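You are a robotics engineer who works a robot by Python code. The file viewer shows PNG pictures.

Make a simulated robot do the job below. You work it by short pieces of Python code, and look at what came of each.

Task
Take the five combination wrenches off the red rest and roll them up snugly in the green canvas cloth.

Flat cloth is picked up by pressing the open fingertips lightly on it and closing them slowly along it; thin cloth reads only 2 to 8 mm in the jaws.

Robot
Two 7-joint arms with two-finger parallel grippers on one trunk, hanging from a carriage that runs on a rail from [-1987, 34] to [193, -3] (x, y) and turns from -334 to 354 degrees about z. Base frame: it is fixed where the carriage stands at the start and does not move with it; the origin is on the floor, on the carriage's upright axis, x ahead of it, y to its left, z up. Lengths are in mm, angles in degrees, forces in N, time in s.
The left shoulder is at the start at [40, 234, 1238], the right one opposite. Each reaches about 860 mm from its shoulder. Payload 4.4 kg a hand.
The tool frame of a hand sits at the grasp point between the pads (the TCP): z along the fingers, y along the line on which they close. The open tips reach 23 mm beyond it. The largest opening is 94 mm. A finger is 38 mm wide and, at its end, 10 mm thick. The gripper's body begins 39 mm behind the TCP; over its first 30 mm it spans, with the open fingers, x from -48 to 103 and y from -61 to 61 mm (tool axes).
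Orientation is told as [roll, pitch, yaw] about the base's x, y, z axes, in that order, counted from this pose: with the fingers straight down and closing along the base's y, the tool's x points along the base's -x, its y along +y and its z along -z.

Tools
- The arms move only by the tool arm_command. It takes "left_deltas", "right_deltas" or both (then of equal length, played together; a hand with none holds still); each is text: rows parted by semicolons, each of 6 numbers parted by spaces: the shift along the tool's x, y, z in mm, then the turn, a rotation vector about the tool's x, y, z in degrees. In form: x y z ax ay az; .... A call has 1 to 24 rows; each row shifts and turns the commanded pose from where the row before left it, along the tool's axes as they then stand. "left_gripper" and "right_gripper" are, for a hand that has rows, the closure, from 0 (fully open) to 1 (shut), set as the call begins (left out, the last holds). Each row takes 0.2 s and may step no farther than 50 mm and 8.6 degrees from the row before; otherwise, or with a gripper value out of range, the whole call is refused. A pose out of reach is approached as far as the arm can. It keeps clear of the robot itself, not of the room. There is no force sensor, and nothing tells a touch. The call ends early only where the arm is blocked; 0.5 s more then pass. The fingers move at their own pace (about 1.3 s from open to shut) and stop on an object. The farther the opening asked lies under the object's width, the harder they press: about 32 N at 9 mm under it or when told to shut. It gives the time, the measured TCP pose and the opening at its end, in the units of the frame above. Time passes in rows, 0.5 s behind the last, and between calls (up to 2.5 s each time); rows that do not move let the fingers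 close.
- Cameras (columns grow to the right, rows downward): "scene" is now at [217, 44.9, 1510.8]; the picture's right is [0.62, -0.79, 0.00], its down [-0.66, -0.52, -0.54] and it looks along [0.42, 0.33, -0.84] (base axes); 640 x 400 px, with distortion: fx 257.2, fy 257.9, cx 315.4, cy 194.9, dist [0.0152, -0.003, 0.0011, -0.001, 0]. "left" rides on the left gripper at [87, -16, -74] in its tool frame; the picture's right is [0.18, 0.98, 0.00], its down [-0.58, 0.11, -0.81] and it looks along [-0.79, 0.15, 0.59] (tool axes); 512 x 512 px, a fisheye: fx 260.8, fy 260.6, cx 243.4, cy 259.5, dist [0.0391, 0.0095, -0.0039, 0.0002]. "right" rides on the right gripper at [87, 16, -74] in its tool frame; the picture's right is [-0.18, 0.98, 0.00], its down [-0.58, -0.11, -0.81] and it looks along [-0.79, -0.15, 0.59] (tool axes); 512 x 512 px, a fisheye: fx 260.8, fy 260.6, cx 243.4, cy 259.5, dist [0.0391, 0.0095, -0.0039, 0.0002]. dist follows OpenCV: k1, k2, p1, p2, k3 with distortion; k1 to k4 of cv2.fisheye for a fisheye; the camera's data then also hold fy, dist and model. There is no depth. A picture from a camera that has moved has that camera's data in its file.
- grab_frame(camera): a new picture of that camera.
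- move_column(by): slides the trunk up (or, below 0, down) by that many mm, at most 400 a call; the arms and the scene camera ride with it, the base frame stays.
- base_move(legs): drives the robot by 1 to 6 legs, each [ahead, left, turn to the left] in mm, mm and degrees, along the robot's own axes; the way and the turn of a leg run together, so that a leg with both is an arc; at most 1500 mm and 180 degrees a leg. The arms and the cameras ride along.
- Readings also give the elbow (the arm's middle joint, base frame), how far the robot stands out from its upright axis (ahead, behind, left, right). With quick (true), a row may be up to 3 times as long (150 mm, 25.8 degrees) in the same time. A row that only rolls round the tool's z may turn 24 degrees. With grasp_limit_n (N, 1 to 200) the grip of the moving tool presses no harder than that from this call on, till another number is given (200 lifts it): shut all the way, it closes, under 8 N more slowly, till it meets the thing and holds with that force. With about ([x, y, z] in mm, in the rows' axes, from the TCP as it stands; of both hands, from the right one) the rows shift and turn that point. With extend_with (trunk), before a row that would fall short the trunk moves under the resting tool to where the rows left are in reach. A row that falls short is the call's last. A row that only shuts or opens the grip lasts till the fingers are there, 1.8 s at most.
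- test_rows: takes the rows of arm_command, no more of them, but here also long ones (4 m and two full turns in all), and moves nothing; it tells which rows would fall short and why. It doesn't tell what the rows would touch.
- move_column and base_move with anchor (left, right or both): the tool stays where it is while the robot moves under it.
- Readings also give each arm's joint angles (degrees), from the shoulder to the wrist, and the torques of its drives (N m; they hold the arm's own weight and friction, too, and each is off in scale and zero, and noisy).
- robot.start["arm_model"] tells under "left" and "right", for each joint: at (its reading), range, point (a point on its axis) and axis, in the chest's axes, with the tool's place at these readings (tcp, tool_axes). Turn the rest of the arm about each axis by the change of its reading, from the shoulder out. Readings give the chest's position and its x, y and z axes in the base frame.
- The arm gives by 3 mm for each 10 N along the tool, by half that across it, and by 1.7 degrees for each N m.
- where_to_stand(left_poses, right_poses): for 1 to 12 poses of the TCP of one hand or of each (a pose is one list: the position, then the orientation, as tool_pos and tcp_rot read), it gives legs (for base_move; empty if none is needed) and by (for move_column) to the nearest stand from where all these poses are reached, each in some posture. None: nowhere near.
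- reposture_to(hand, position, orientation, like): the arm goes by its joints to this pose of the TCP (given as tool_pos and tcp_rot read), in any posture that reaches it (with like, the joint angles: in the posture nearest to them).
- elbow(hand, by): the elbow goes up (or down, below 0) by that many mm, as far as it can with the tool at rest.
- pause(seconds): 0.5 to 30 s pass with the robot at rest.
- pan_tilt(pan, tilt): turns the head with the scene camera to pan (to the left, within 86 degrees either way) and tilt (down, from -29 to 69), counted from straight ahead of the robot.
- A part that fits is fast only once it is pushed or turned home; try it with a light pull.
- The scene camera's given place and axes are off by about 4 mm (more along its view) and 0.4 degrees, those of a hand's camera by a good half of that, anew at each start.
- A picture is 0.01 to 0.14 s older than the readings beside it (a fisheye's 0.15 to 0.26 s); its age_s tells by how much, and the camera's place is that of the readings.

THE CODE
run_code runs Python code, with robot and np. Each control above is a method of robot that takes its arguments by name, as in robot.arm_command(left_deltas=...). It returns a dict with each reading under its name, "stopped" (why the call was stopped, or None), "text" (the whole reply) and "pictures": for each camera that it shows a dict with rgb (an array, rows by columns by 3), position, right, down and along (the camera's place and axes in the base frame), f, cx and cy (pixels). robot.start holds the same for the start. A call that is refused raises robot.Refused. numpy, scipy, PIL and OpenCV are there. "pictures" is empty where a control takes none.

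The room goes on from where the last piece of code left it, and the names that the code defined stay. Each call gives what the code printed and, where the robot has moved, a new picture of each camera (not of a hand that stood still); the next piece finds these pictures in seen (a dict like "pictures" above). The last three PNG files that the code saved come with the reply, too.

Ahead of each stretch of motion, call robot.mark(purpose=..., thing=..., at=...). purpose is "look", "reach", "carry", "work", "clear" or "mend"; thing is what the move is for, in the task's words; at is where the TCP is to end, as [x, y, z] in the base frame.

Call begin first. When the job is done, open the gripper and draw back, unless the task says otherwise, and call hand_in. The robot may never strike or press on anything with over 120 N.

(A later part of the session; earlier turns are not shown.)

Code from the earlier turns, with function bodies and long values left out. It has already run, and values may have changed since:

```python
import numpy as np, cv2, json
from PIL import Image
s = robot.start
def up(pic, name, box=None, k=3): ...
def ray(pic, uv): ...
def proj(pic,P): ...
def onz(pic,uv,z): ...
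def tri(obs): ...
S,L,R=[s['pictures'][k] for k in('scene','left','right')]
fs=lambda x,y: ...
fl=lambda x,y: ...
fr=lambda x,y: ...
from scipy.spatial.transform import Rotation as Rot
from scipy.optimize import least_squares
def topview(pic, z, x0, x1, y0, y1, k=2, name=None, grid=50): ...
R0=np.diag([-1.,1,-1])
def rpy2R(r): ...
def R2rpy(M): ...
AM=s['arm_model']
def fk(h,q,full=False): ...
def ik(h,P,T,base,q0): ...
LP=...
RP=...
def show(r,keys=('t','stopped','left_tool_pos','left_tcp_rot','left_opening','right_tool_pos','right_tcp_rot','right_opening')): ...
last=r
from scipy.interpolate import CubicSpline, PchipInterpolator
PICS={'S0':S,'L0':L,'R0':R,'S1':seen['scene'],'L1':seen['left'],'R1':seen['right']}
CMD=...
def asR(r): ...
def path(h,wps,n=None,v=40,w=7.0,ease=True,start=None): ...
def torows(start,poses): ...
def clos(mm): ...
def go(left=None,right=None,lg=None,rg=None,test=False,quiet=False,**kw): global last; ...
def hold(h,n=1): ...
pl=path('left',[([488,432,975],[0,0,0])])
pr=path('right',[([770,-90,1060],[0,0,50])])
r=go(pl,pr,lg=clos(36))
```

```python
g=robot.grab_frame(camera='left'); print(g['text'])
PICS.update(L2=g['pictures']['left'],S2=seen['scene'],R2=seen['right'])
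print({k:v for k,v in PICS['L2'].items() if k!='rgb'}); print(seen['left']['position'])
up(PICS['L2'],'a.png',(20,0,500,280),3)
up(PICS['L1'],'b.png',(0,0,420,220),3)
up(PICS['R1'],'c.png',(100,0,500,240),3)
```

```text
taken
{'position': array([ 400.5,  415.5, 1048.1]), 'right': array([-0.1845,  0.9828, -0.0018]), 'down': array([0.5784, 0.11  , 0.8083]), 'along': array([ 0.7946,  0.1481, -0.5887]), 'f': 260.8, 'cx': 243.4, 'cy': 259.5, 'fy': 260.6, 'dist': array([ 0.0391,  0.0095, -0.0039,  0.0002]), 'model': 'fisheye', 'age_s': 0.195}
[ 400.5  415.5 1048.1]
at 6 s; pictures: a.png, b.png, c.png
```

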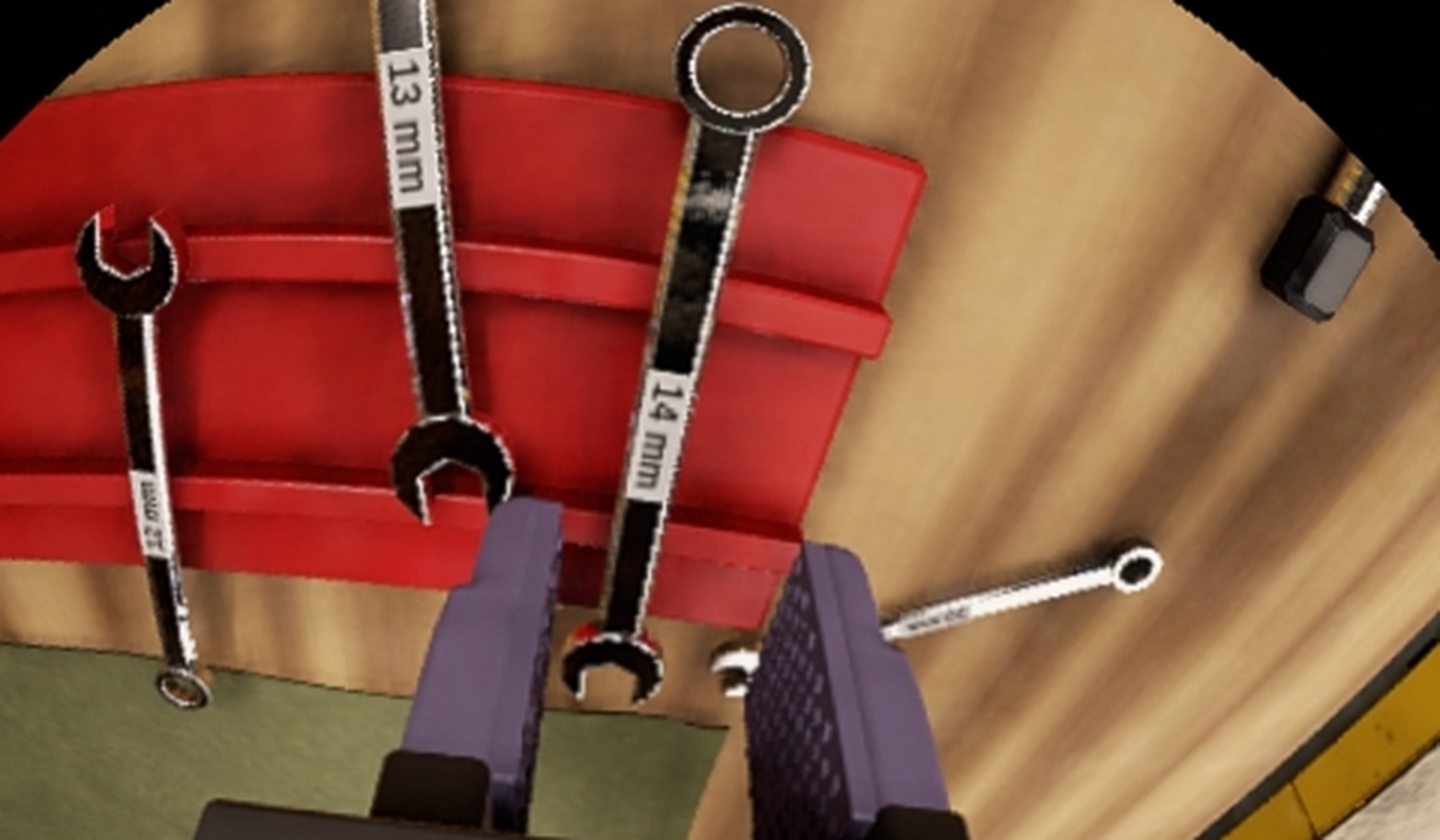

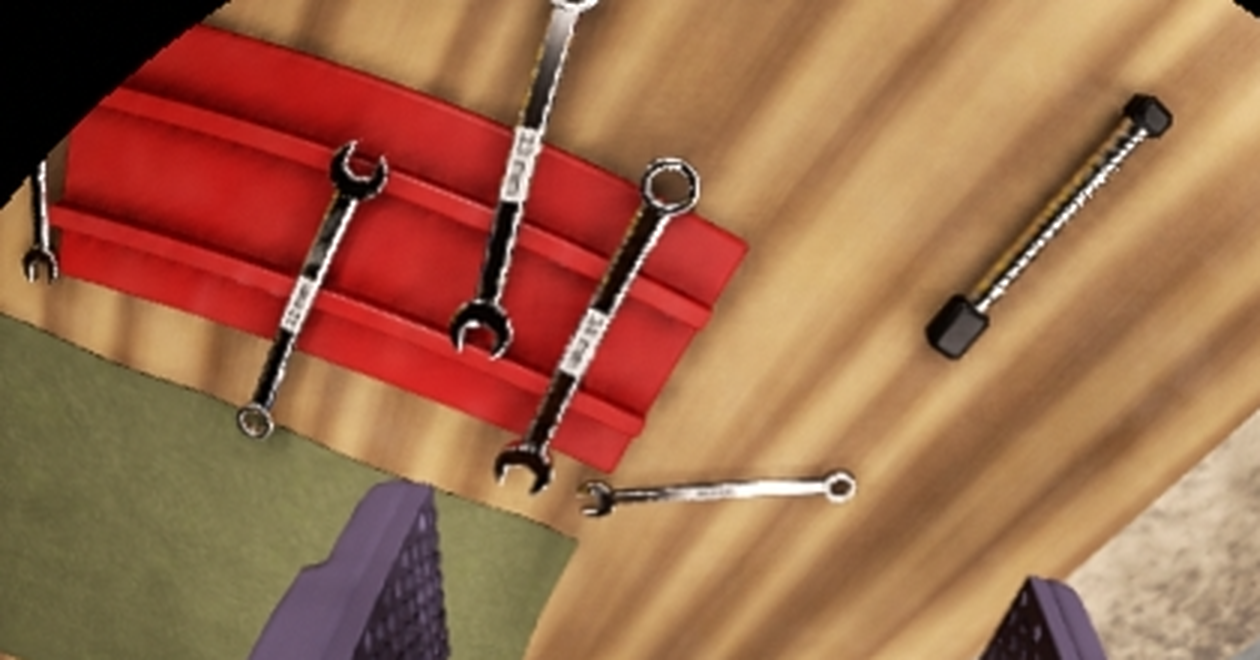

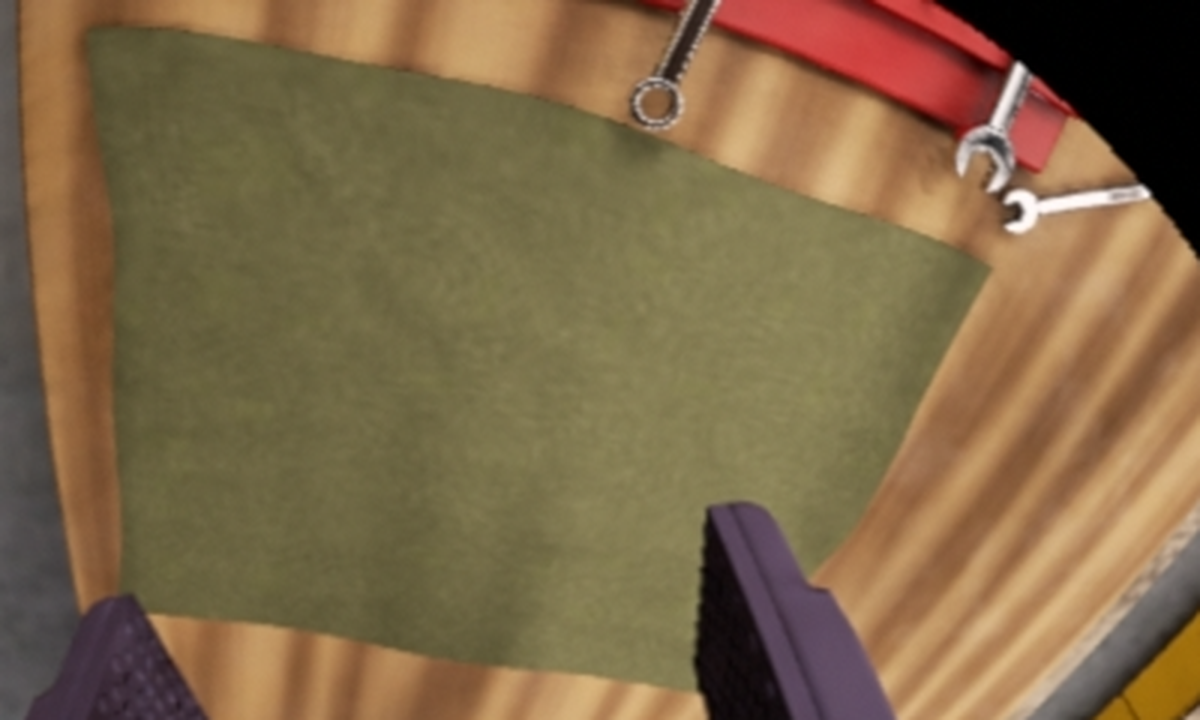

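```python
c3=lambda x0,y0:(lambda x,y:(x0+(x+.5)/3-.5,y0+(y+.5)/3-.5))
l2=c3(20,0); l1=c3(0,0); r1=c3(100,0)
OBS={
'cloth nr':{'S0':fs(945,562),'L0':fl(104,495),'R0':fr(108,351),'R1':r1(86,28)},
'cloth nl':{'S0':fs(549,288),'L0':fl(729,583),'R0':fr(785,376),'R1':r1(993,268),'L1':l1(579,541),'L2':l2(729,729)},
'cloth fl':{'S0':fs(768,101),'R0':fr(612,724)},
'w11 ring':{'S0':fs(744,689),'L0':fl(125,237)},
'w11 open':{'S0':fs(835,541),'L0':fl(188,459),'R0':fr(259,268),'L1':l1(41,266)},
'w12 ring':{'S0':fs(708,390),'L0':fl(432,551),'R0':fr(559,354),'R1':r1(657,103),'L1':l1(255,421),'L2':l2(184,689)},
'w12 open':{'S0':fs(570,496),'L0':fl(489,333),'L1':l1(360,169),'L2':l2(127,258)},
'w13 ring':{'S0':fs(431,565),'L0':fl(633,131)},
'w13 open':{'S0':fs(535,399),'L0':fl(629,447),'L1':l1(481,332),'L2':l2(453,472)},
'w14 ring':{'S0':fs(411,451),'L0':fl(767,292),'L1':l1(671,186),'L2':l2(742,69)},
'w14 open':{'S0':fs(549,329),'L0':fl(683,546),'L1':l1(524,469),'L2':l2(612,672),'R1':r1(985,160)},
'w14 label':{'L0':fl(719,434),'L1':l1(584,343),'L2':l2(658,436)},
'w13 label':{'L0':fl(630,302),'L1':l1(521,165),'L2':l2(410,127)},
'w12 label':{'L0':fl(456,452),'L1':l1(298,305),'L2':l2(151,514),'R0':fr(607,220)},
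'w10 open':{'S0':fs(524,307),'L0':fl(742,551),'L1':l1(596,498),'R1':r1(1020,211)},
'w10 ring':{'L0':fl(951,492),'L1':l1(839,486),'L2':l2(1137,568)},
'rest nr':{'S0':fs(708,664),'L0':fl(179,234)},
'rest nl':{'S0':fs(390,427),'L0':fl(836,316),'L1':l1(749,245),'L2':l2(926,165)},
'rest fl':{'L0':fl(756,527),'L1':l1(612,473),'R1':r1(1043,171)},
'rib nl':{'L0':fl(818,396),'L1':l1(701,328),'L2':l2(877,357)},
'ext a':{'S0':fs(150,482),'L0':fl(1149,112),'L1':l1(1148,116)},
'ext b':{'S0':fs(287,376),'L0':fl(1027,340),'L1':l1(957,326),'L2':l2(1318,258)},
}
CAL={'S':np.zeros(6),'L':np.zeros(6),'R':np.zeros(6)}
def fix(pic,c):
    M=np.stack([pic['right'],pic['down'],pic['along']],1)
    M2=M@Rot.from_rotvec(np.radians(c[3:])).as_matrix()
    q=dict(pic); q['position']=pic['position']+M@c[:3]; q['right'],q['down'],q['along']=M2.T
    return q
def BA(OBS,same=()):
    names=list(OBS); pk=sorted({k for o in OBS.values() for k in o})
    X0=np.array([tri([(PICS[k],uv) for k,uv in OBS[n].items()])[0] for n in names])
    def f(x):
        c={'S':x[0:6],'L':x[6:12],'R':x[12:18]}; e=x[18:18+6*len(pk)].reshape(-1,6); X=x[18+6*len(pk):].reshape(-1,3)
        res=[c['S']/[3,3,5,.3,.3,.3],c['L']/[2,2,3,.22,.22,.22],c['R']/[2,2,3,.22,.22,.22],(e/[.6,.6,.6,.08,.08,.08]).ravel()]
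        for j,k in enumerate(pk):
            pc=fix(PICS[k],c[k[0]]+e[j]); idx=[i for i,n in enumerate(names) if k in OBS[n]]
            res.append(((proj(pc,X[idx])-np.array([OBS[names[i]][k] for i in idx]))/.6).ravel())
        for grp in same:
            z=np.array([X[names.index(n),2] for n in grp]); res.append((z-z.mean())/.7)
        return np.concatenate(res)
    r=least_squares(f,np.r_[np.zeros(18+6*len(pk)),X0.ravel()],loss='soft_l1',f_scale=2)
    x=r.x; C=np.linalg.inv(r.jac.T@r.jac); sd=np.sqrt(np.diag(C))[18+6*len(pk):].reshape(-1,3)
    CAL.update(S=x[0:6],L=x[6:12],R=x[12:18]); X=x[18+6*len(pk):].reshape(-1,3)
    print('rms',np.sqrt(np.mean(r.fun**2)).round(2),{k:v.round(2) for k,v in CAL.items()})
    for n,p,q in zip(names,X,sd): print(n,p.round(1),q.round(1))
    return dict(zip(names,X))
PT=BA(OBS,same=[('cloth nr','cloth nl','cloth fl'),('w10 open','w11 open')])
```

```text
rms 0.52 {'S': array([-0.99,  3.4 , -7.77, -0.3 , -0.28, -0.36]), 'L': array([ 0.45,  0.41,  1.4 , -0.06, -0.17, -0.12]), 'R': array([-0.3 , -1.2 , -3.96,  0.08,  0.11, -0.02])}
cloth nr [579.5  89.8 879.7] [2.2 1.8 2.6]
cloth nl [594.8 470.5 880.1] [2.2 1.7 2.6]
cloth fl [893.7 464.2 880. ] [4.3 3.2 2.7]
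w11 ring [419.3 143.3 883.7] [2.2 2.  3.6]
w11 open [546.5 156.2 883.1] [2.1 1.6 2.7]
w12 ring [582. 296. 900.] [2.  1.5 2.4]
w12 open [449.7 316.5 900.6] [1.8 1.5 2.5]
w13 ring [356.6 361.3 884.5] [2.  1.6 5.2]
w13 open [493.  386.7 907.4] [2.1 1.4 2.9]
w14 ring [408.3 428.3 899.3] [1.7 1.4 3. ]
w14 open [553.3 427.7 901.2] [2.  1.5 2.5]
w14 label [482.6 427.8 899.6] [2.9 1.5 4.8]
w13 label [426.1 374.2 896.3] [1.7 1.4 2.9]
w12 label [516.1 305.8 899.5] [1.9 1.4 2.4]
w10 open [564.8 467.4 883.3] [2.1 1.8 2.7]
w10 ring [496.3 567.  884.4] [2.4 2.6 3.5]
rest nr [418.2 171.2 884. ] [2.2 1.9 3.7]
rest nl [418.1 468.2 881.5] [1.8 1.7 3.4]
rest fl [544.1 467.4 886.7] [2.1 1.7 2.8]
rib nl [457.3 468.8 892.4] [2.5 2.  5.1]
ext a [277.9 562.6 886.8] [1.9 2.7 4.5]
ext b [399.2 560.7 885.7] [1.8 2.1 2.9]
at 6 s; pictures: none, as the robot has not moved
```

```python
def C(pic,k): return fix(pic,CAL[k])
p=C(PICS['L2'],'L'); T=rpy2R(last['left_tcp_rot']); P=np.array(last['left_tool_pos'])
for loc in ([19,-17.9,23],[19,17.9,23],[-19,17.9,23],[-19,-17.9,23],[19,-27.9,23],[19,27.9,23]):
    uv=proj(p,P+T@loc); print(loc,((uv-[20,0]+.5)*3-.5).round(0))
for uv,y in (((563,505),-17.9),((803,542),17.9),((745,655),17.9)):
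    d=T.T@ray(p,l2(*uv)); o=T.T@(p['position']-P); print(uv,'at z=23',(o+d*(23-o[2])/d[2]).round(1))
topview(p,900,380,620,280,600,4,'a.png',grid=20)
topview(C(PICS['R1'],'R'),880,560,920,40,500,2.5,'b.png',grid=50)
topview(C(PICS['S2'],'S'),880,330,950,30,620,1.6,'c.png',grid=50)
```

```text
[19, -17.9, 23] [582. 513.]
[19, 17.9, 23] [816. 549.]
[-19, 17.9, 23] [753. 708.]
[-19, -17.9, 23] [562. 685.]
[19, -27.9, 23] [515. 505.]
[19, 27.9, 23] [875. 561.]
(563, 505) at z=23 [ 20.  -20.9  23. ]
(803, 542) at z=23 [19.9 15.6 23. ]
(745, 655) at z=23 [-5.6 12.9 23. ]
at 6 s; pictures: a.png, b.png, c.png
```

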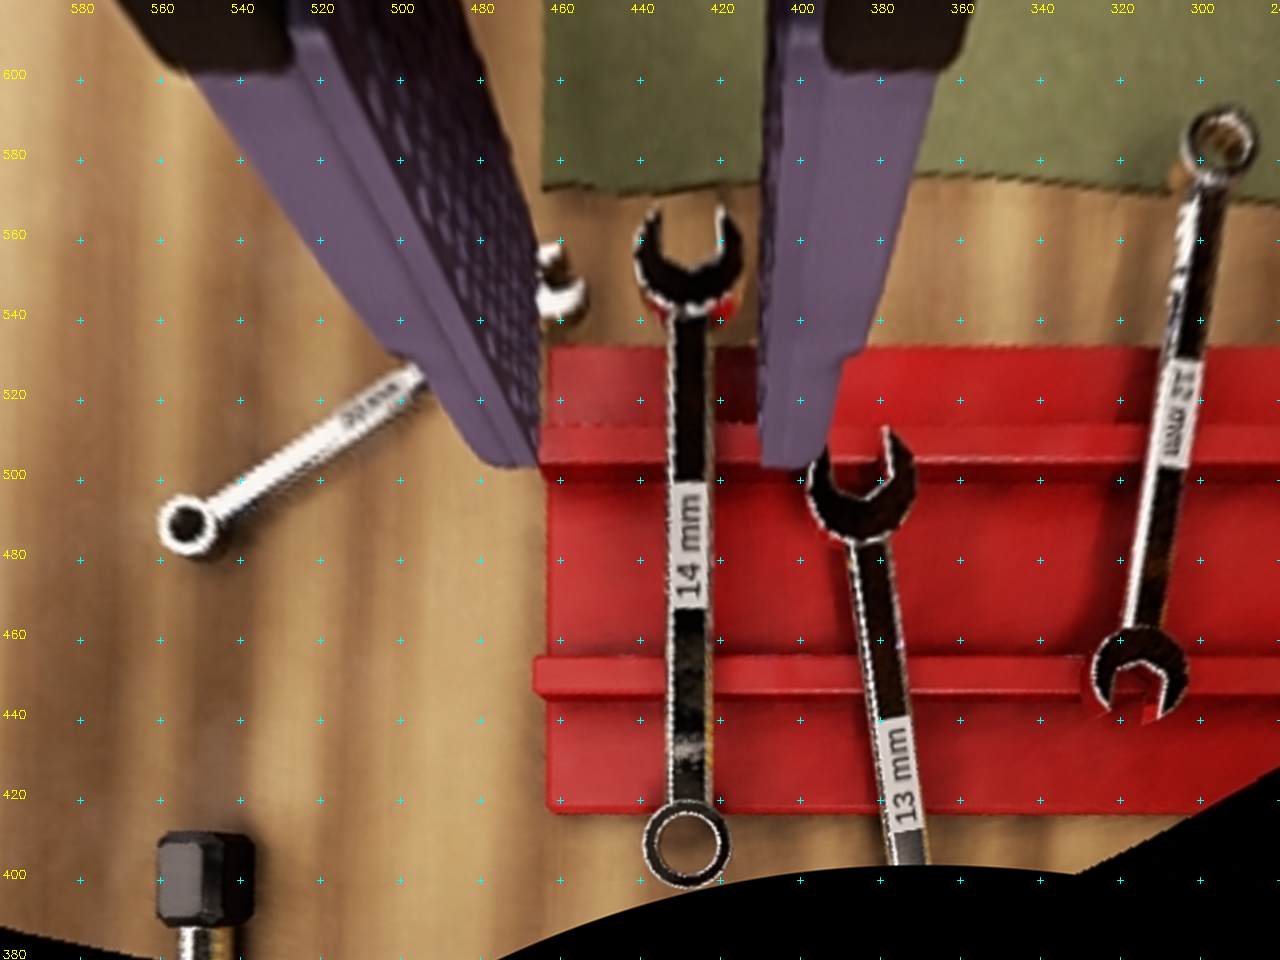

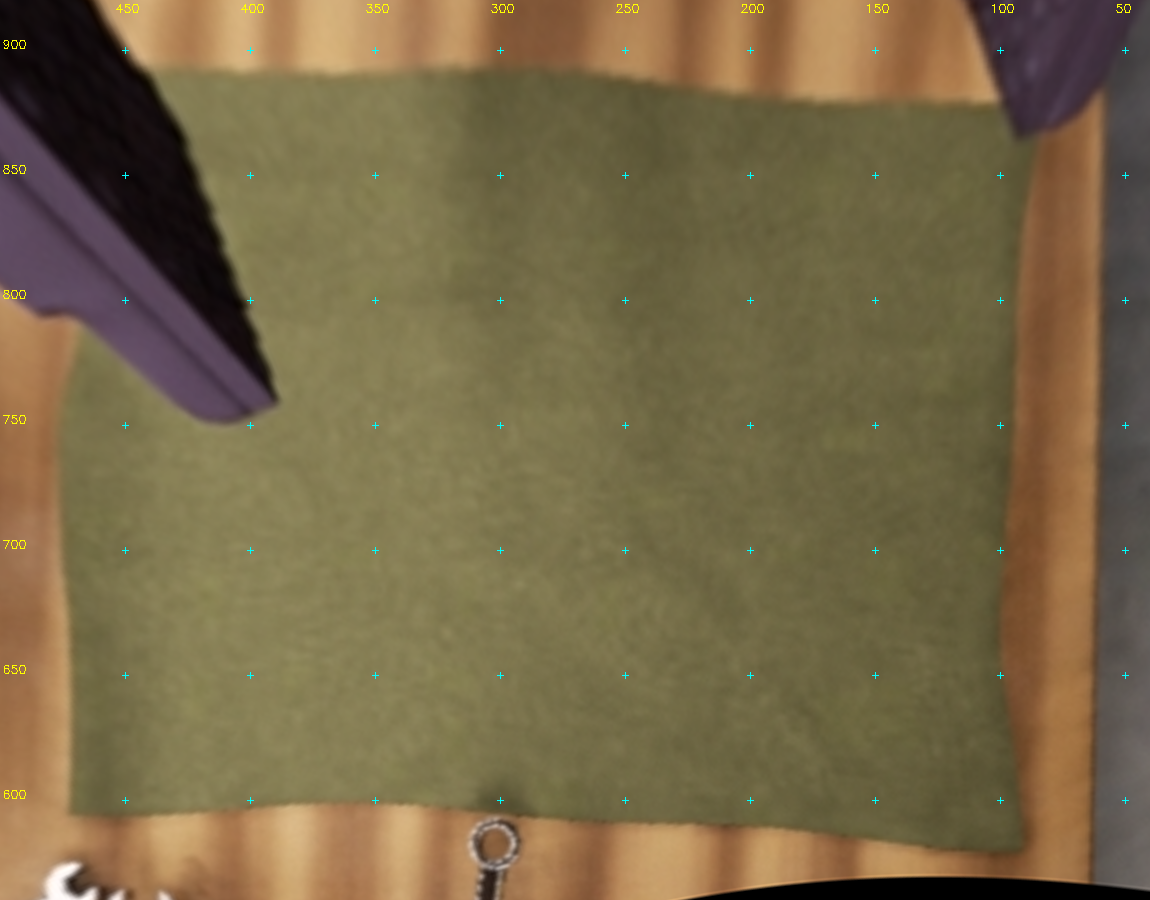

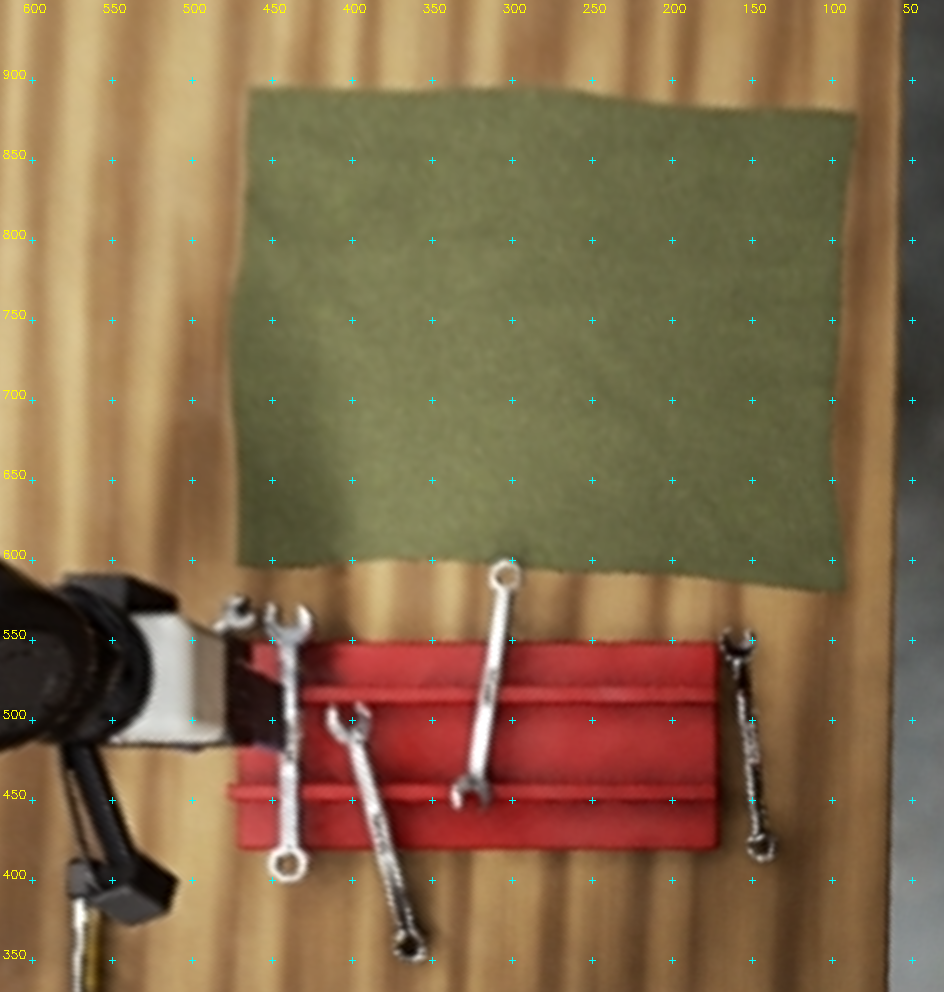

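```python
p=C(PICS['L0'],'L'); T=rpy2R([0,0,0]); P=np.array([377.6,357.3,1142.7])
for uv,y in (((312,424),-48.5),((330,595),-48.5),((284,748),-48.5),((196,690),-48.5),((908,519),45.5),((828,657),45.5),((856,805),45.5),((1000,785),45.5)):
    d=T.T@ray(p,fl(*uv)); o=T.T@(p['position']-P); print(uv,(o+d*(y-o[1])/d[1]).round(1))
up(PICS['L0'],'a.png',(40,140,440,360),3)
up(PICS['S0'],'b.png',(160,80,300,200),8)
up(PICS['S1'],'c.png',(280,70,400,180),8)
```

```text
(312, 424) [ 22.1 -48.5  22.1]
(330, 595) [-14.2 -48.5  22.5]
(284, 748) [-14.5 -48.5 -10.2]
(196, 690) [ 21.4 -48.5 -26.8]
(908, 519) [20.  45.5 24. ]
(828, 657) [-15.5  45.5  24. ]
(856, 805) [-16.3  45.5  -8.8]
(1000, 785) [ 20.   45.5 -26.9]
at 6 s; pictures: a.png, b.png, c.png
```

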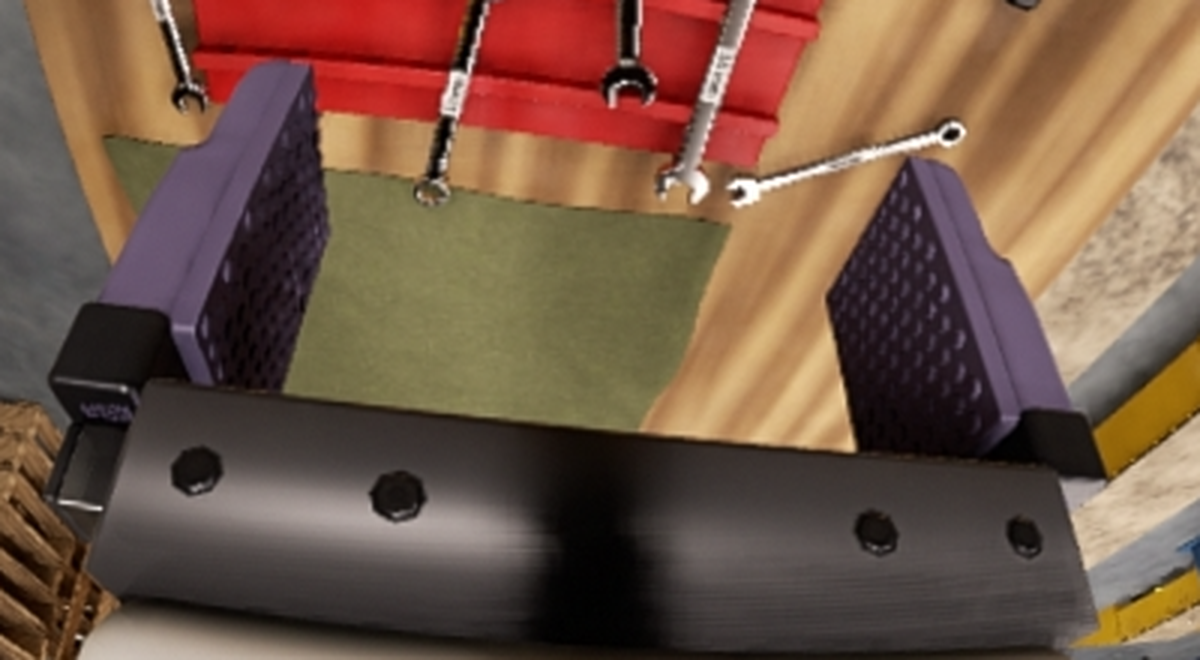

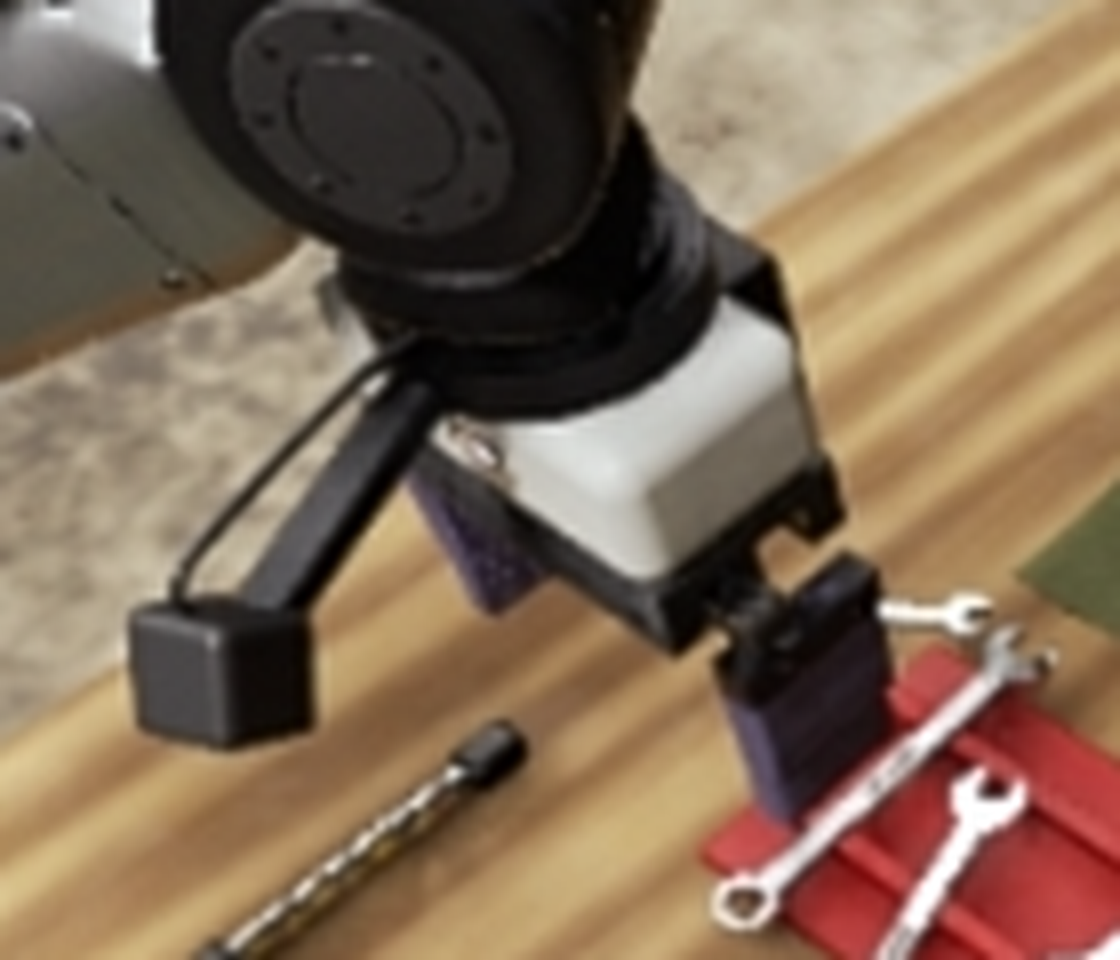

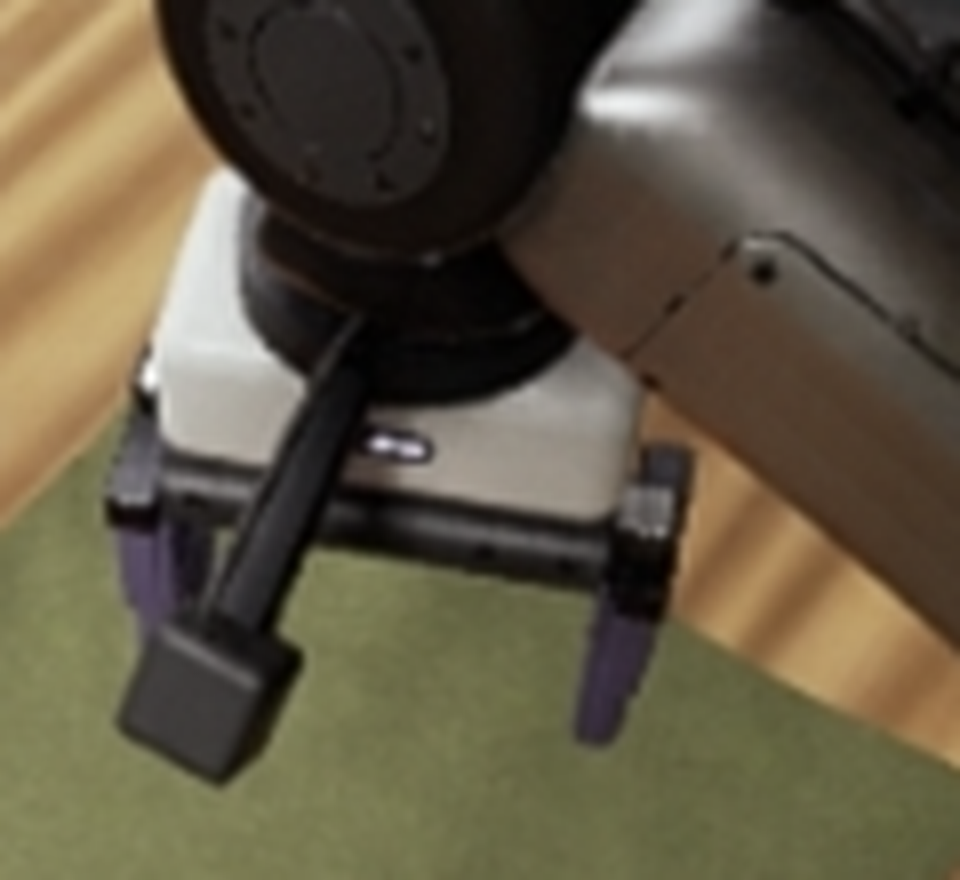

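```python
LP={'flap0':([650,120,903],[0,0,0]),'flap1':([650,255,910],[-25,0,0]),'roll0':([733,205,905],[30,0,0]),'roll1':([733,240,915],[-65,0,0]),'roll8':([733,330,905],[30,0,0]),'roll9':([733,370,915],[-65,0,0])}
RP={'flap0':([815,115,903],[0,0,0]),'flapm':([815,200,985],[0,0,0]),'flap1':([815,255,910],[0,0,0]),'flap1p':([815,255,910],[0,-15,0]),'flap1q':([815,255,910],[15,0,0])}
for base in ([185,-2,20,1236],[185,-2,20,1160],[190,-2,28,1236],[190,-2,28,1160]):
    print(base)
    for h,PP in (('left',LP),('right',RP)):
        for k,(p,r) in PP.items():
            q,e,el=ik(h,p,rpy2R(r),base,np.array(last[h+'_joint angles']))
            print('  ',h,k,q.round(0),round(e,1),el.round(0))
```

```text
[185, -2, 20, 1236]
   left flap0 [ 75.   9. -98.  88.  75. -79.  61.] 0.0 [ 470.  384. 1134.]
   left flap1 [ 64.  31. -81.  89.  89. -71.  32.] 0.0 [ 373.  493. 1095.]
   left roll0 [  79.   -1. -106.   63.   66.  -93.   49.] 0.0 [ 498.  323. 1154.]
   left roll1 [ 53.  14. -52.  50. 112. -83.  -2.] 0.0 [ 410.  399. 1031.]
   left roll8 [  78.   12. -104.   66.   62.  -90.   40.] 0.0 [ 466.  404. 1154.]
   left roll9 [  64.   10.  -44.   15.  105. -100.  -23.] 0.4 [ 451.  392. 1092.]
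   right flap0 [ 74.  17. -90.  63.  78. -79.  67.] 0.0 [ 662. -166. 1134.]
   right flapm [ 82.   5. -91.  50.  85. -84.  65.] 0.0 [ 653.  -81. 1185.]
   right flap1 [ 74. -17. -77.  11.  70. -78.  48.] 6.4 [ 575.   36. 1149.]
   right flap1p [ 72.  -6. -84.  38.  59. -75.  68.] 0.0 [ 610.  -22. 1127.]
   right flap1q [ 71.  -2. -78.  36.  77. -70.  56.] 0.0 [ 621.  -44. 1122.]
[185, -2, 20, 1160]
   left flap0 [ 85.  10. -99.  93.  85. -80.  64.] 0.0 [ 480.  393. 1124.]
   left flap1 [ 73.  33. -83.  94.  96. -74.  37.] 0.0 [ 380.  508. 1069.]
   left roll0 [  90.    0. -110.   70.   77.  -94.   51.] 0.0 [ 504.  334. 1146.]
   left roll1 [ 57.  18. -53.  61. 114. -82.   9.] 0.0 [408. 425. 978.]
   left roll8 [  89.   14. -109.   73.   72.  -91.   42.] 0.0 [ 470.  416. 1144.]
   left roll9 [ 64.  21. -53.  40. 119. -96.  -6.] 0.0 [ 415.  448. 1018.]
   right flap0 [ 83.  20. -94.  69.  86. -82.  70.] 0.0 [ 674. -176. 1113.]
   right flapm [ 90.   6. -94.  53.  93. -87.  67.] 0.0 [ 658.  -87. 1161.]
   right flap1 [ 81. -10. -84.  26.  80. -85.  56.] 0.1 [ 608.    4. 1106.]
   right flap1p [ 81.  -2. -89.  47.  68. -80.  72.] 0.0 [ 632.  -38. 1100.]
   right flap1q [ 78.   2. -81.  45.  83. -74.  62.] 0.0 [ 642.  -63. 1088.]
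[190, -2, 28, 1236]
   left flap0 [ 74.   0. -98.  82.  75. -80.  56.] 0.0 [ 445.  367. 1127.]
   left flap1 [ 67.  21. -83.  81.  91. -73.  28.] 0.0 [ 361.  471. 1095.]
   left roll0 [  75.  -11. -101.   53.   59.  -94.   41.] 0.0 [ 470.  296. 1134.]
   left roll1 [ 59.   1. -57.  35. 112. -86.  -9.] 0.0 [ 415.  363. 1057.]
   left roll8 [  76.    1. -100.   56.   57.  -90.   33.] 0.0 [ 446.  374. 1138.]
   left roll9 [ 67.   2. -58.  10. 115. -98. -25.] 23.0 [ 434.  375. 1106.]
   right flap0 [ 73.  30. -90.  75.  78. -78.  74.] 0.0 [ 698. -181. 1138.]
   right flapm [ 83.  19. -93.  65.  86. -82.  74.] 0.0 [ 698. -102. 1191.]
   right flap1 [ 74.   5. -86.  43.  77. -80.  66.] 0.0 [ 657.  -24. 1135.]
   right flap1p [ 73.   9. -87.  56.  61. -77.  79.] 0.0 [ 666.  -48. 1127.]
   right flap1q [ 69.  14. -79.  55.  76. -70.  68.] 0.0 [ 672.  -77. 1112.]
[190, -2, 28, 1160]
   left flap0 [ 84.   1. -99.  87.  85. -81.  59.] 0.0 [ 456.  377. 1119.]
   left flap1 [ 75.  22. -84.  87.  97. -75.  32.] 0.0 [ 367.  487. 1070.]
   left roll0 [  86.  -10. -106.   61.   72.  -96.   44.] 0.0 [ 479.  313. 1127.]
   left roll1 [ 62.   7. -58.  49. 116. -85.   3.] 0.0 [407. 398. 998.]
   left roll8 [  87.    3. -105.   63.   69.  -92.   35.] 0.0 [ 451.  391. 1129.]
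   left roll9 [  72.    1.  -48.   11.  107. -104.  -19.] 3.0 [ 443.  381. 1065.]
   right flap0 [ 83.  33. -94.  80.  85. -81.  76.] 0.0 [ 709. -190. 1117.]
   right flapm [ 92.  20. -96.  67.  94. -86.  75.] 0.0 [ 702. -106. 1169.]
   right flap1 [ 82.   9. -91.  50.  85. -84.  70.] 0.0 [ 675.  -38. 1110.]
   right flap1p [ 82.  12. -92.  63.  70. -81.  81.] 0.0 [ 683.  -56. 1108.]
   right flap1q [ 78.  16. -82.  62.  82. -74.  72.] 0.0 [ 689.  -88. 1085.]
at 6 s; pictures: none, as the robot has not moved
```

```python
robot.mark(purpose='reach',thing='14 mm combination wrench',at=[480,429,917])
r=go(path('left',[([480,429,945],[0,0,0]),([480,429,917],[0,0,0])],n=5),lg=clos(24))
r=go(hold('left'),lg=1.0,grasp_limit_n=25)
```

```text
t 7.1 n 5 left pos [480.6, 429.2, 916.1] rot [-0.2, -0.1, 0.2] open 23.7 err [ 0.6  0.2 -0.9] q [43.0, 60.0, -60.0, 117.0, 65.0, -89.0, 32.0] tq [13.59, 7.2, 7.84, 1.89, -0.07, -0.18, 0.14]
t 8.3 n 1 left pos [480.6, 429.2, 916.1] rot [-0.2, -0.1, 0.2] open 11.3 err [ 0.6  0.2 -0.9] q [43.0, 60.0, -60.0, 117.0, 65.0, -89.0, 32.0] tq [13.9, 7.48, 7.82, 1.82, -0.09, -0.17, 0.12]
at 8 s; pictures: scene, left
```

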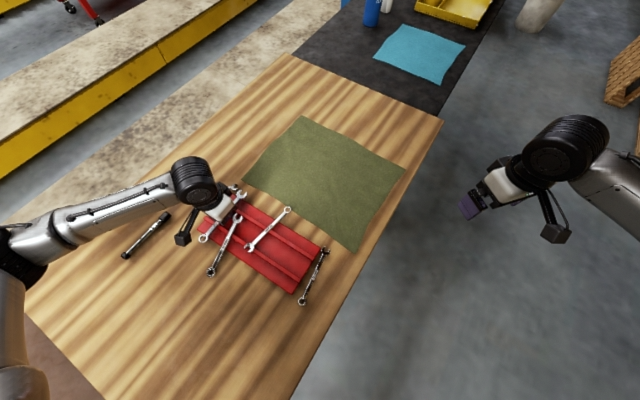

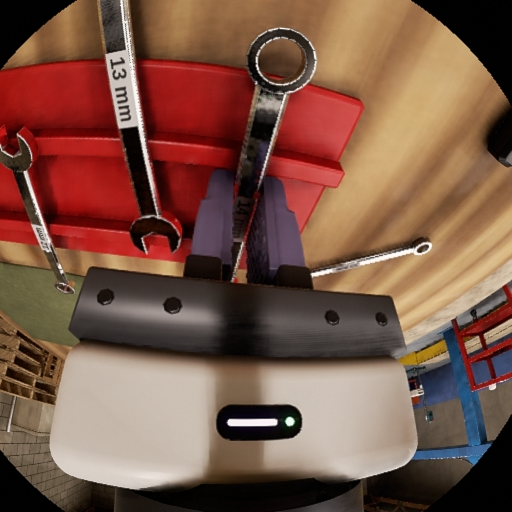

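```python
PICS['L3']=robot.grab_frame(camera='left')['pictures']['left']
up(PICS['L3'],'a.png',(0,10,460,310),3)
```

```text
at 8 s; pictures: a.png
```

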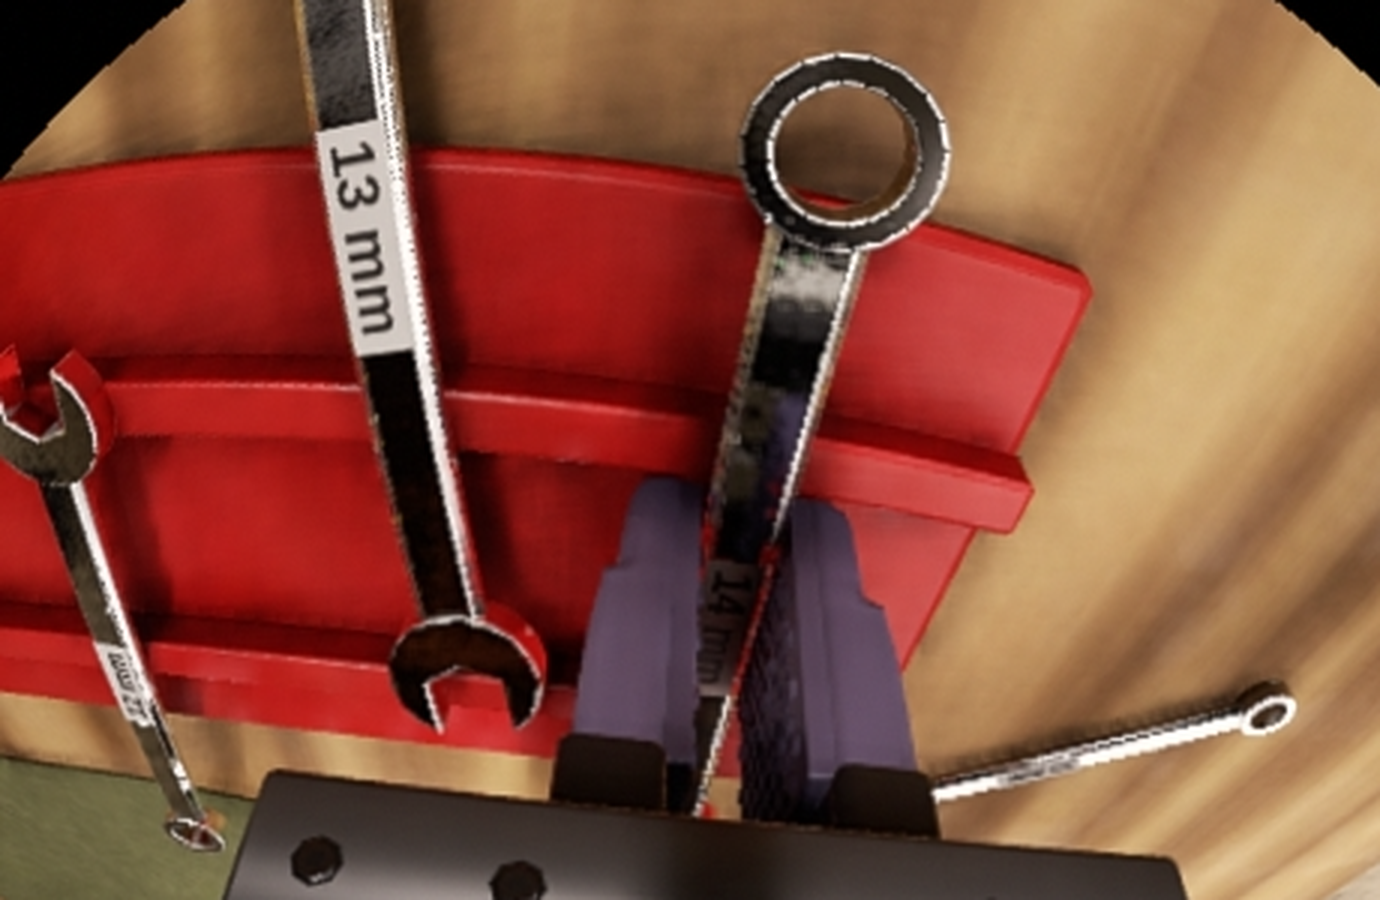

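```python
l3=c3(0,10)
OBS['w13 label']['L3']=l3(366,238); OBS['w13 open']['L3']=l3(467,677); OBS['w12 ring']['L3']=l3(194,833); OBS['w12 label']['L3']=l3(123,686)
OBS['w10 ring']['L3']=l3(1268,714); OBS['rest nl']['L3']=l3(1088,277); OBS['rib nl']['L3']=l3(1013,533)
OBS['w13 lab a']={'L2':l2(403,52),'L3':l3(349,126),'L1':l1(528,131)}
OBS['w13 lab b']={'L2':l2(418,207),'L3':l3(387,354),'L1':l1(513,202)}
OBS['w14 ring']['L3']=l3(845,151)
PT=BA(OBS,same=[('cloth nr','cloth nl','cloth fl'),('w10 open','w11 open')])
p=C(PICS['L3'],'L'); T=rpy2R([0,0,0]); P=np.array([480.3,429,916.5])
for uv,y in (((703,487),-5.6),((793,500),5.6)):
    d=T.T@ray(p,l3(*uv)); o=T.T@(p['position']-P); print(uv,(o+d*(19-o[0])/d[0]).round(1))
pl=path('left',[([482,428,950],[0,0,0]),([560,360,975],[0,0,-.5]),([725,224,950],[0,0,-1.5]),([731,218,915],[0,0,-1.5])])
go(pl,test=True)
```

```text
rms 0.55 {'S': array([-0.86,  3.64, -7.95, -0.31, -0.28, -0.37]), 'L': array([ 0.76,  0.44,  1.45, -0.03, -0.21, -0.13]), 'R': array([-0.43, -1.18, -3.95,  0.09,  0.11, -0.03])}
cloth nr [579.5  89.6 879.4] [2.1 1.7 2.4]
cloth nl [594.7 470.6 879.8] [2.  1.7 2.4]
cloth fl [893.8 464.2 879.7] [4.  3.1 2.5]
w11 ring [419.2 143.  883.4] [2.1 1.9 3.5]
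w11 open [546.4 156.  882.8] [2.  1.6 2.5]
w12 ring [582.2 296.  899.4] [1.9 1.4 2.2]
w12 open [449.7 316.4 900.1] [1.7 1.5 2.3]
w13 ring [356.5 361.3 883.8] [2.  1.6 5.2]
w13 open [493.4 386.9 906.5] [1.9 1.4 2.2]
w14 ring [408.5 428.1 897.3] [1.7 1.4 2.8]
w14 open [553.3 427.8 900.8] [1.9 1.5 2.3]
w14 label [482.6 427.8 899.1] [2.9 1.5 4.7]
w13 label [426.2 374.1 895. ] [1.7 1.4 2.4]
w12 label [515.9 305.8 899.8] [1.8 1.4 2.1]
w10 open [564.7 467.4 883.1] [2.  1.7 2.5]
w10 ring [496.7 567.7 883. ] [2.  2.  2.5]
rest nr [418.1 171.  883.6] [2.1 1.8 3.6]
rest nl [418.  468.1 881.8] [1.7 1.6 2.7]
rest fl [544.1 467.5 886.4] [2.  1.7 2.6]
rib nl [455.4 467.8 896.5] [1.9 1.6 2.5]
ext a [277.7 562.7 886.3] [1.8 2.6 4.4]
ext b [399.2 560.9 885.2] [1.8 2.  2.8]
w13 lab a [413.  371.  891.1] [1.7 1.5 2.9]
w13 lab b [440.2 377.4 899.3] [1.7 1.4 2.6]
(703, 487) [19.  -8.1 26. ]
(793, 500) [19.   5.7 26.3]
13 every row is in reach
at 8 s; pictures: scene
```

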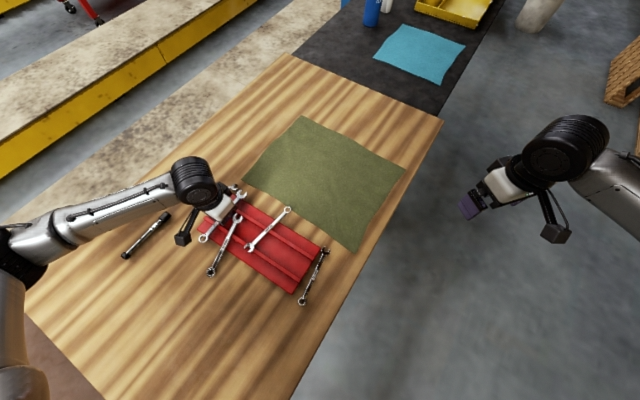

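```python
robot.mark(purpose='carry',thing='14 mm combination wrench',at=[731,218,903])
pl=path('left',[([482,428,950],[0,0,0]),([560,360,975],[0,0,-.5]),([725,224,950],[0,0,-1.5]),([731,218,912],[0,0,-1.5])])
pl+=[(np.array([731,218,z]),rpy2R([0,0,-1.5])) for z in (907,904.5)]
r=go(pl)
```

```text
t 11.6 n 15 left pos [732.4, 217.5, 904.3] rot [0.1, 0.2, -1.2] open 11.3 err [ 1.4 -0.5 -0.2] q [61.0, 9.0, -68.0, 69.0, 57.0, -93.0, 32.0] tq [23.19, -2.82, 6.97, 3.46, -0.1, -0.17, 0.14]
at 12 s; pictures: scene, left
```

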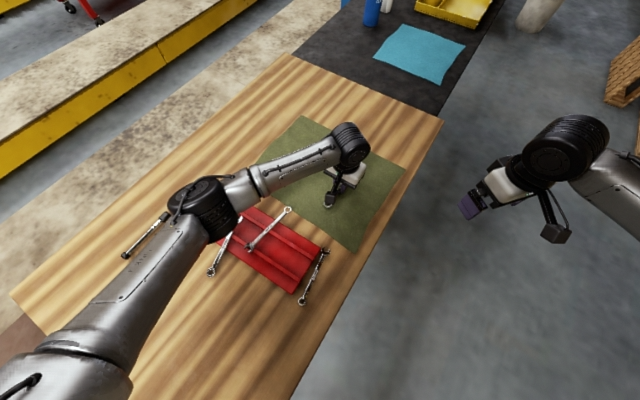

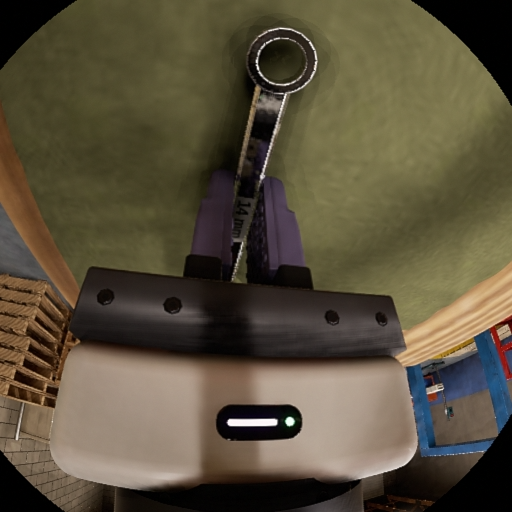

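```python
r=go([(np.array([731,218,902.5]),rpy2R([0,0,-1.5]))])
```

```text
t 12.0 n 1 left pos [732.3, 217.5, 904.1] rot [0.0, 0.2, -1.2] open 11.3 err [ 1.3 -0.5  1.6] q [61.0, 9.0, -68.0, 69.0, 57.0, -93.0, 32.0] tq [21.04, -1.68, 6.22, 2.37, -0.32, -0.18, 0.17]
at 12 s; pictures: scene
```

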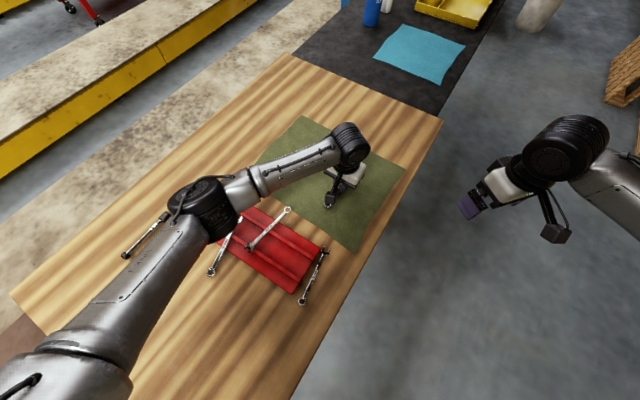

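```python
Y=-1.5
robot.mark(purpose='clear',thing='14 mm combination wrench',at=[731,218,905])
r=go([(np.array([731,218,904.8]),rpy2R([0,0,Y]))]*2,lg=clos(26))
robot.mark(purpose='reach',thing='13 mm combination wrench',at=[418.4,373.7,912.5])
o=[0,-8.5,10.6]; G=np.array([418.4,373.7,912.5]); nz=rpy2R(o)[:,2]
pl=path('left',[([729,219,935],[0,0,Y]),([600,290,975],[0,-4,4]),(G-45*nz+[8,-4,0],o),(G-22*nz,o)])
r=go(pl)
```

```text
t 12.9 n 2 left pos [732.1, 217.5, 905.2] rot [0.0, 0.1, -1.3] open 26.3 err [ 1.1 -0.5  0.4] q [61.0, 10.0, -68.0, 69.0, 57.0, -93.0, 32.0] tq [23.18, -1.98, 6.81, 3.39, -0.09, -0.21, 0.2]
t 15.9 n 13 left pos [414.5, 375.6, 935.8] rot [0.0, -8.5, 10.8] open 26.3 err [-0.7  2.5  1.5] q [36.0, 66.0, -59.0, 137.0, 55.0, -87.0, 56.0] tq [10.56, 8.05, 6.83, 2.69, -0.23, -0.04, 0.1]
at 16 s; pictures: scene, left
```

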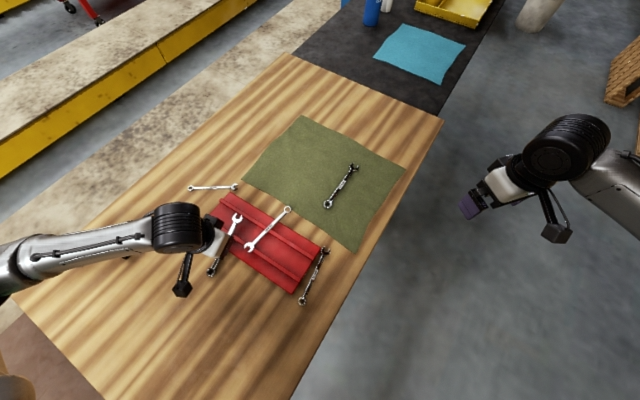

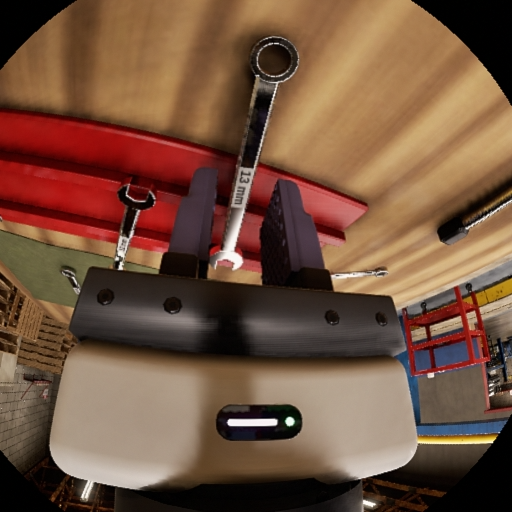

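```python
PICS['L4']=robot.grab_frame(camera='left')['pictures']['left']; print(PICS['L4']['position'],seen['left']['position'])
p=C(PICS['L4'],'L')
topview(p,893,335,520,320,430,6,'b.png',grid=20)
up(PICS['L4'],'a.png',(40,10,420,310),3)
topview(C(seen['scene'],'S'),886,560,920,40,500,2.5,'c.png',grid=50)
```

```text
[321.9 339.  994.7] [321.9 339.  994.7]
at 16 s; pictures: b.png, a.png, c.png
```

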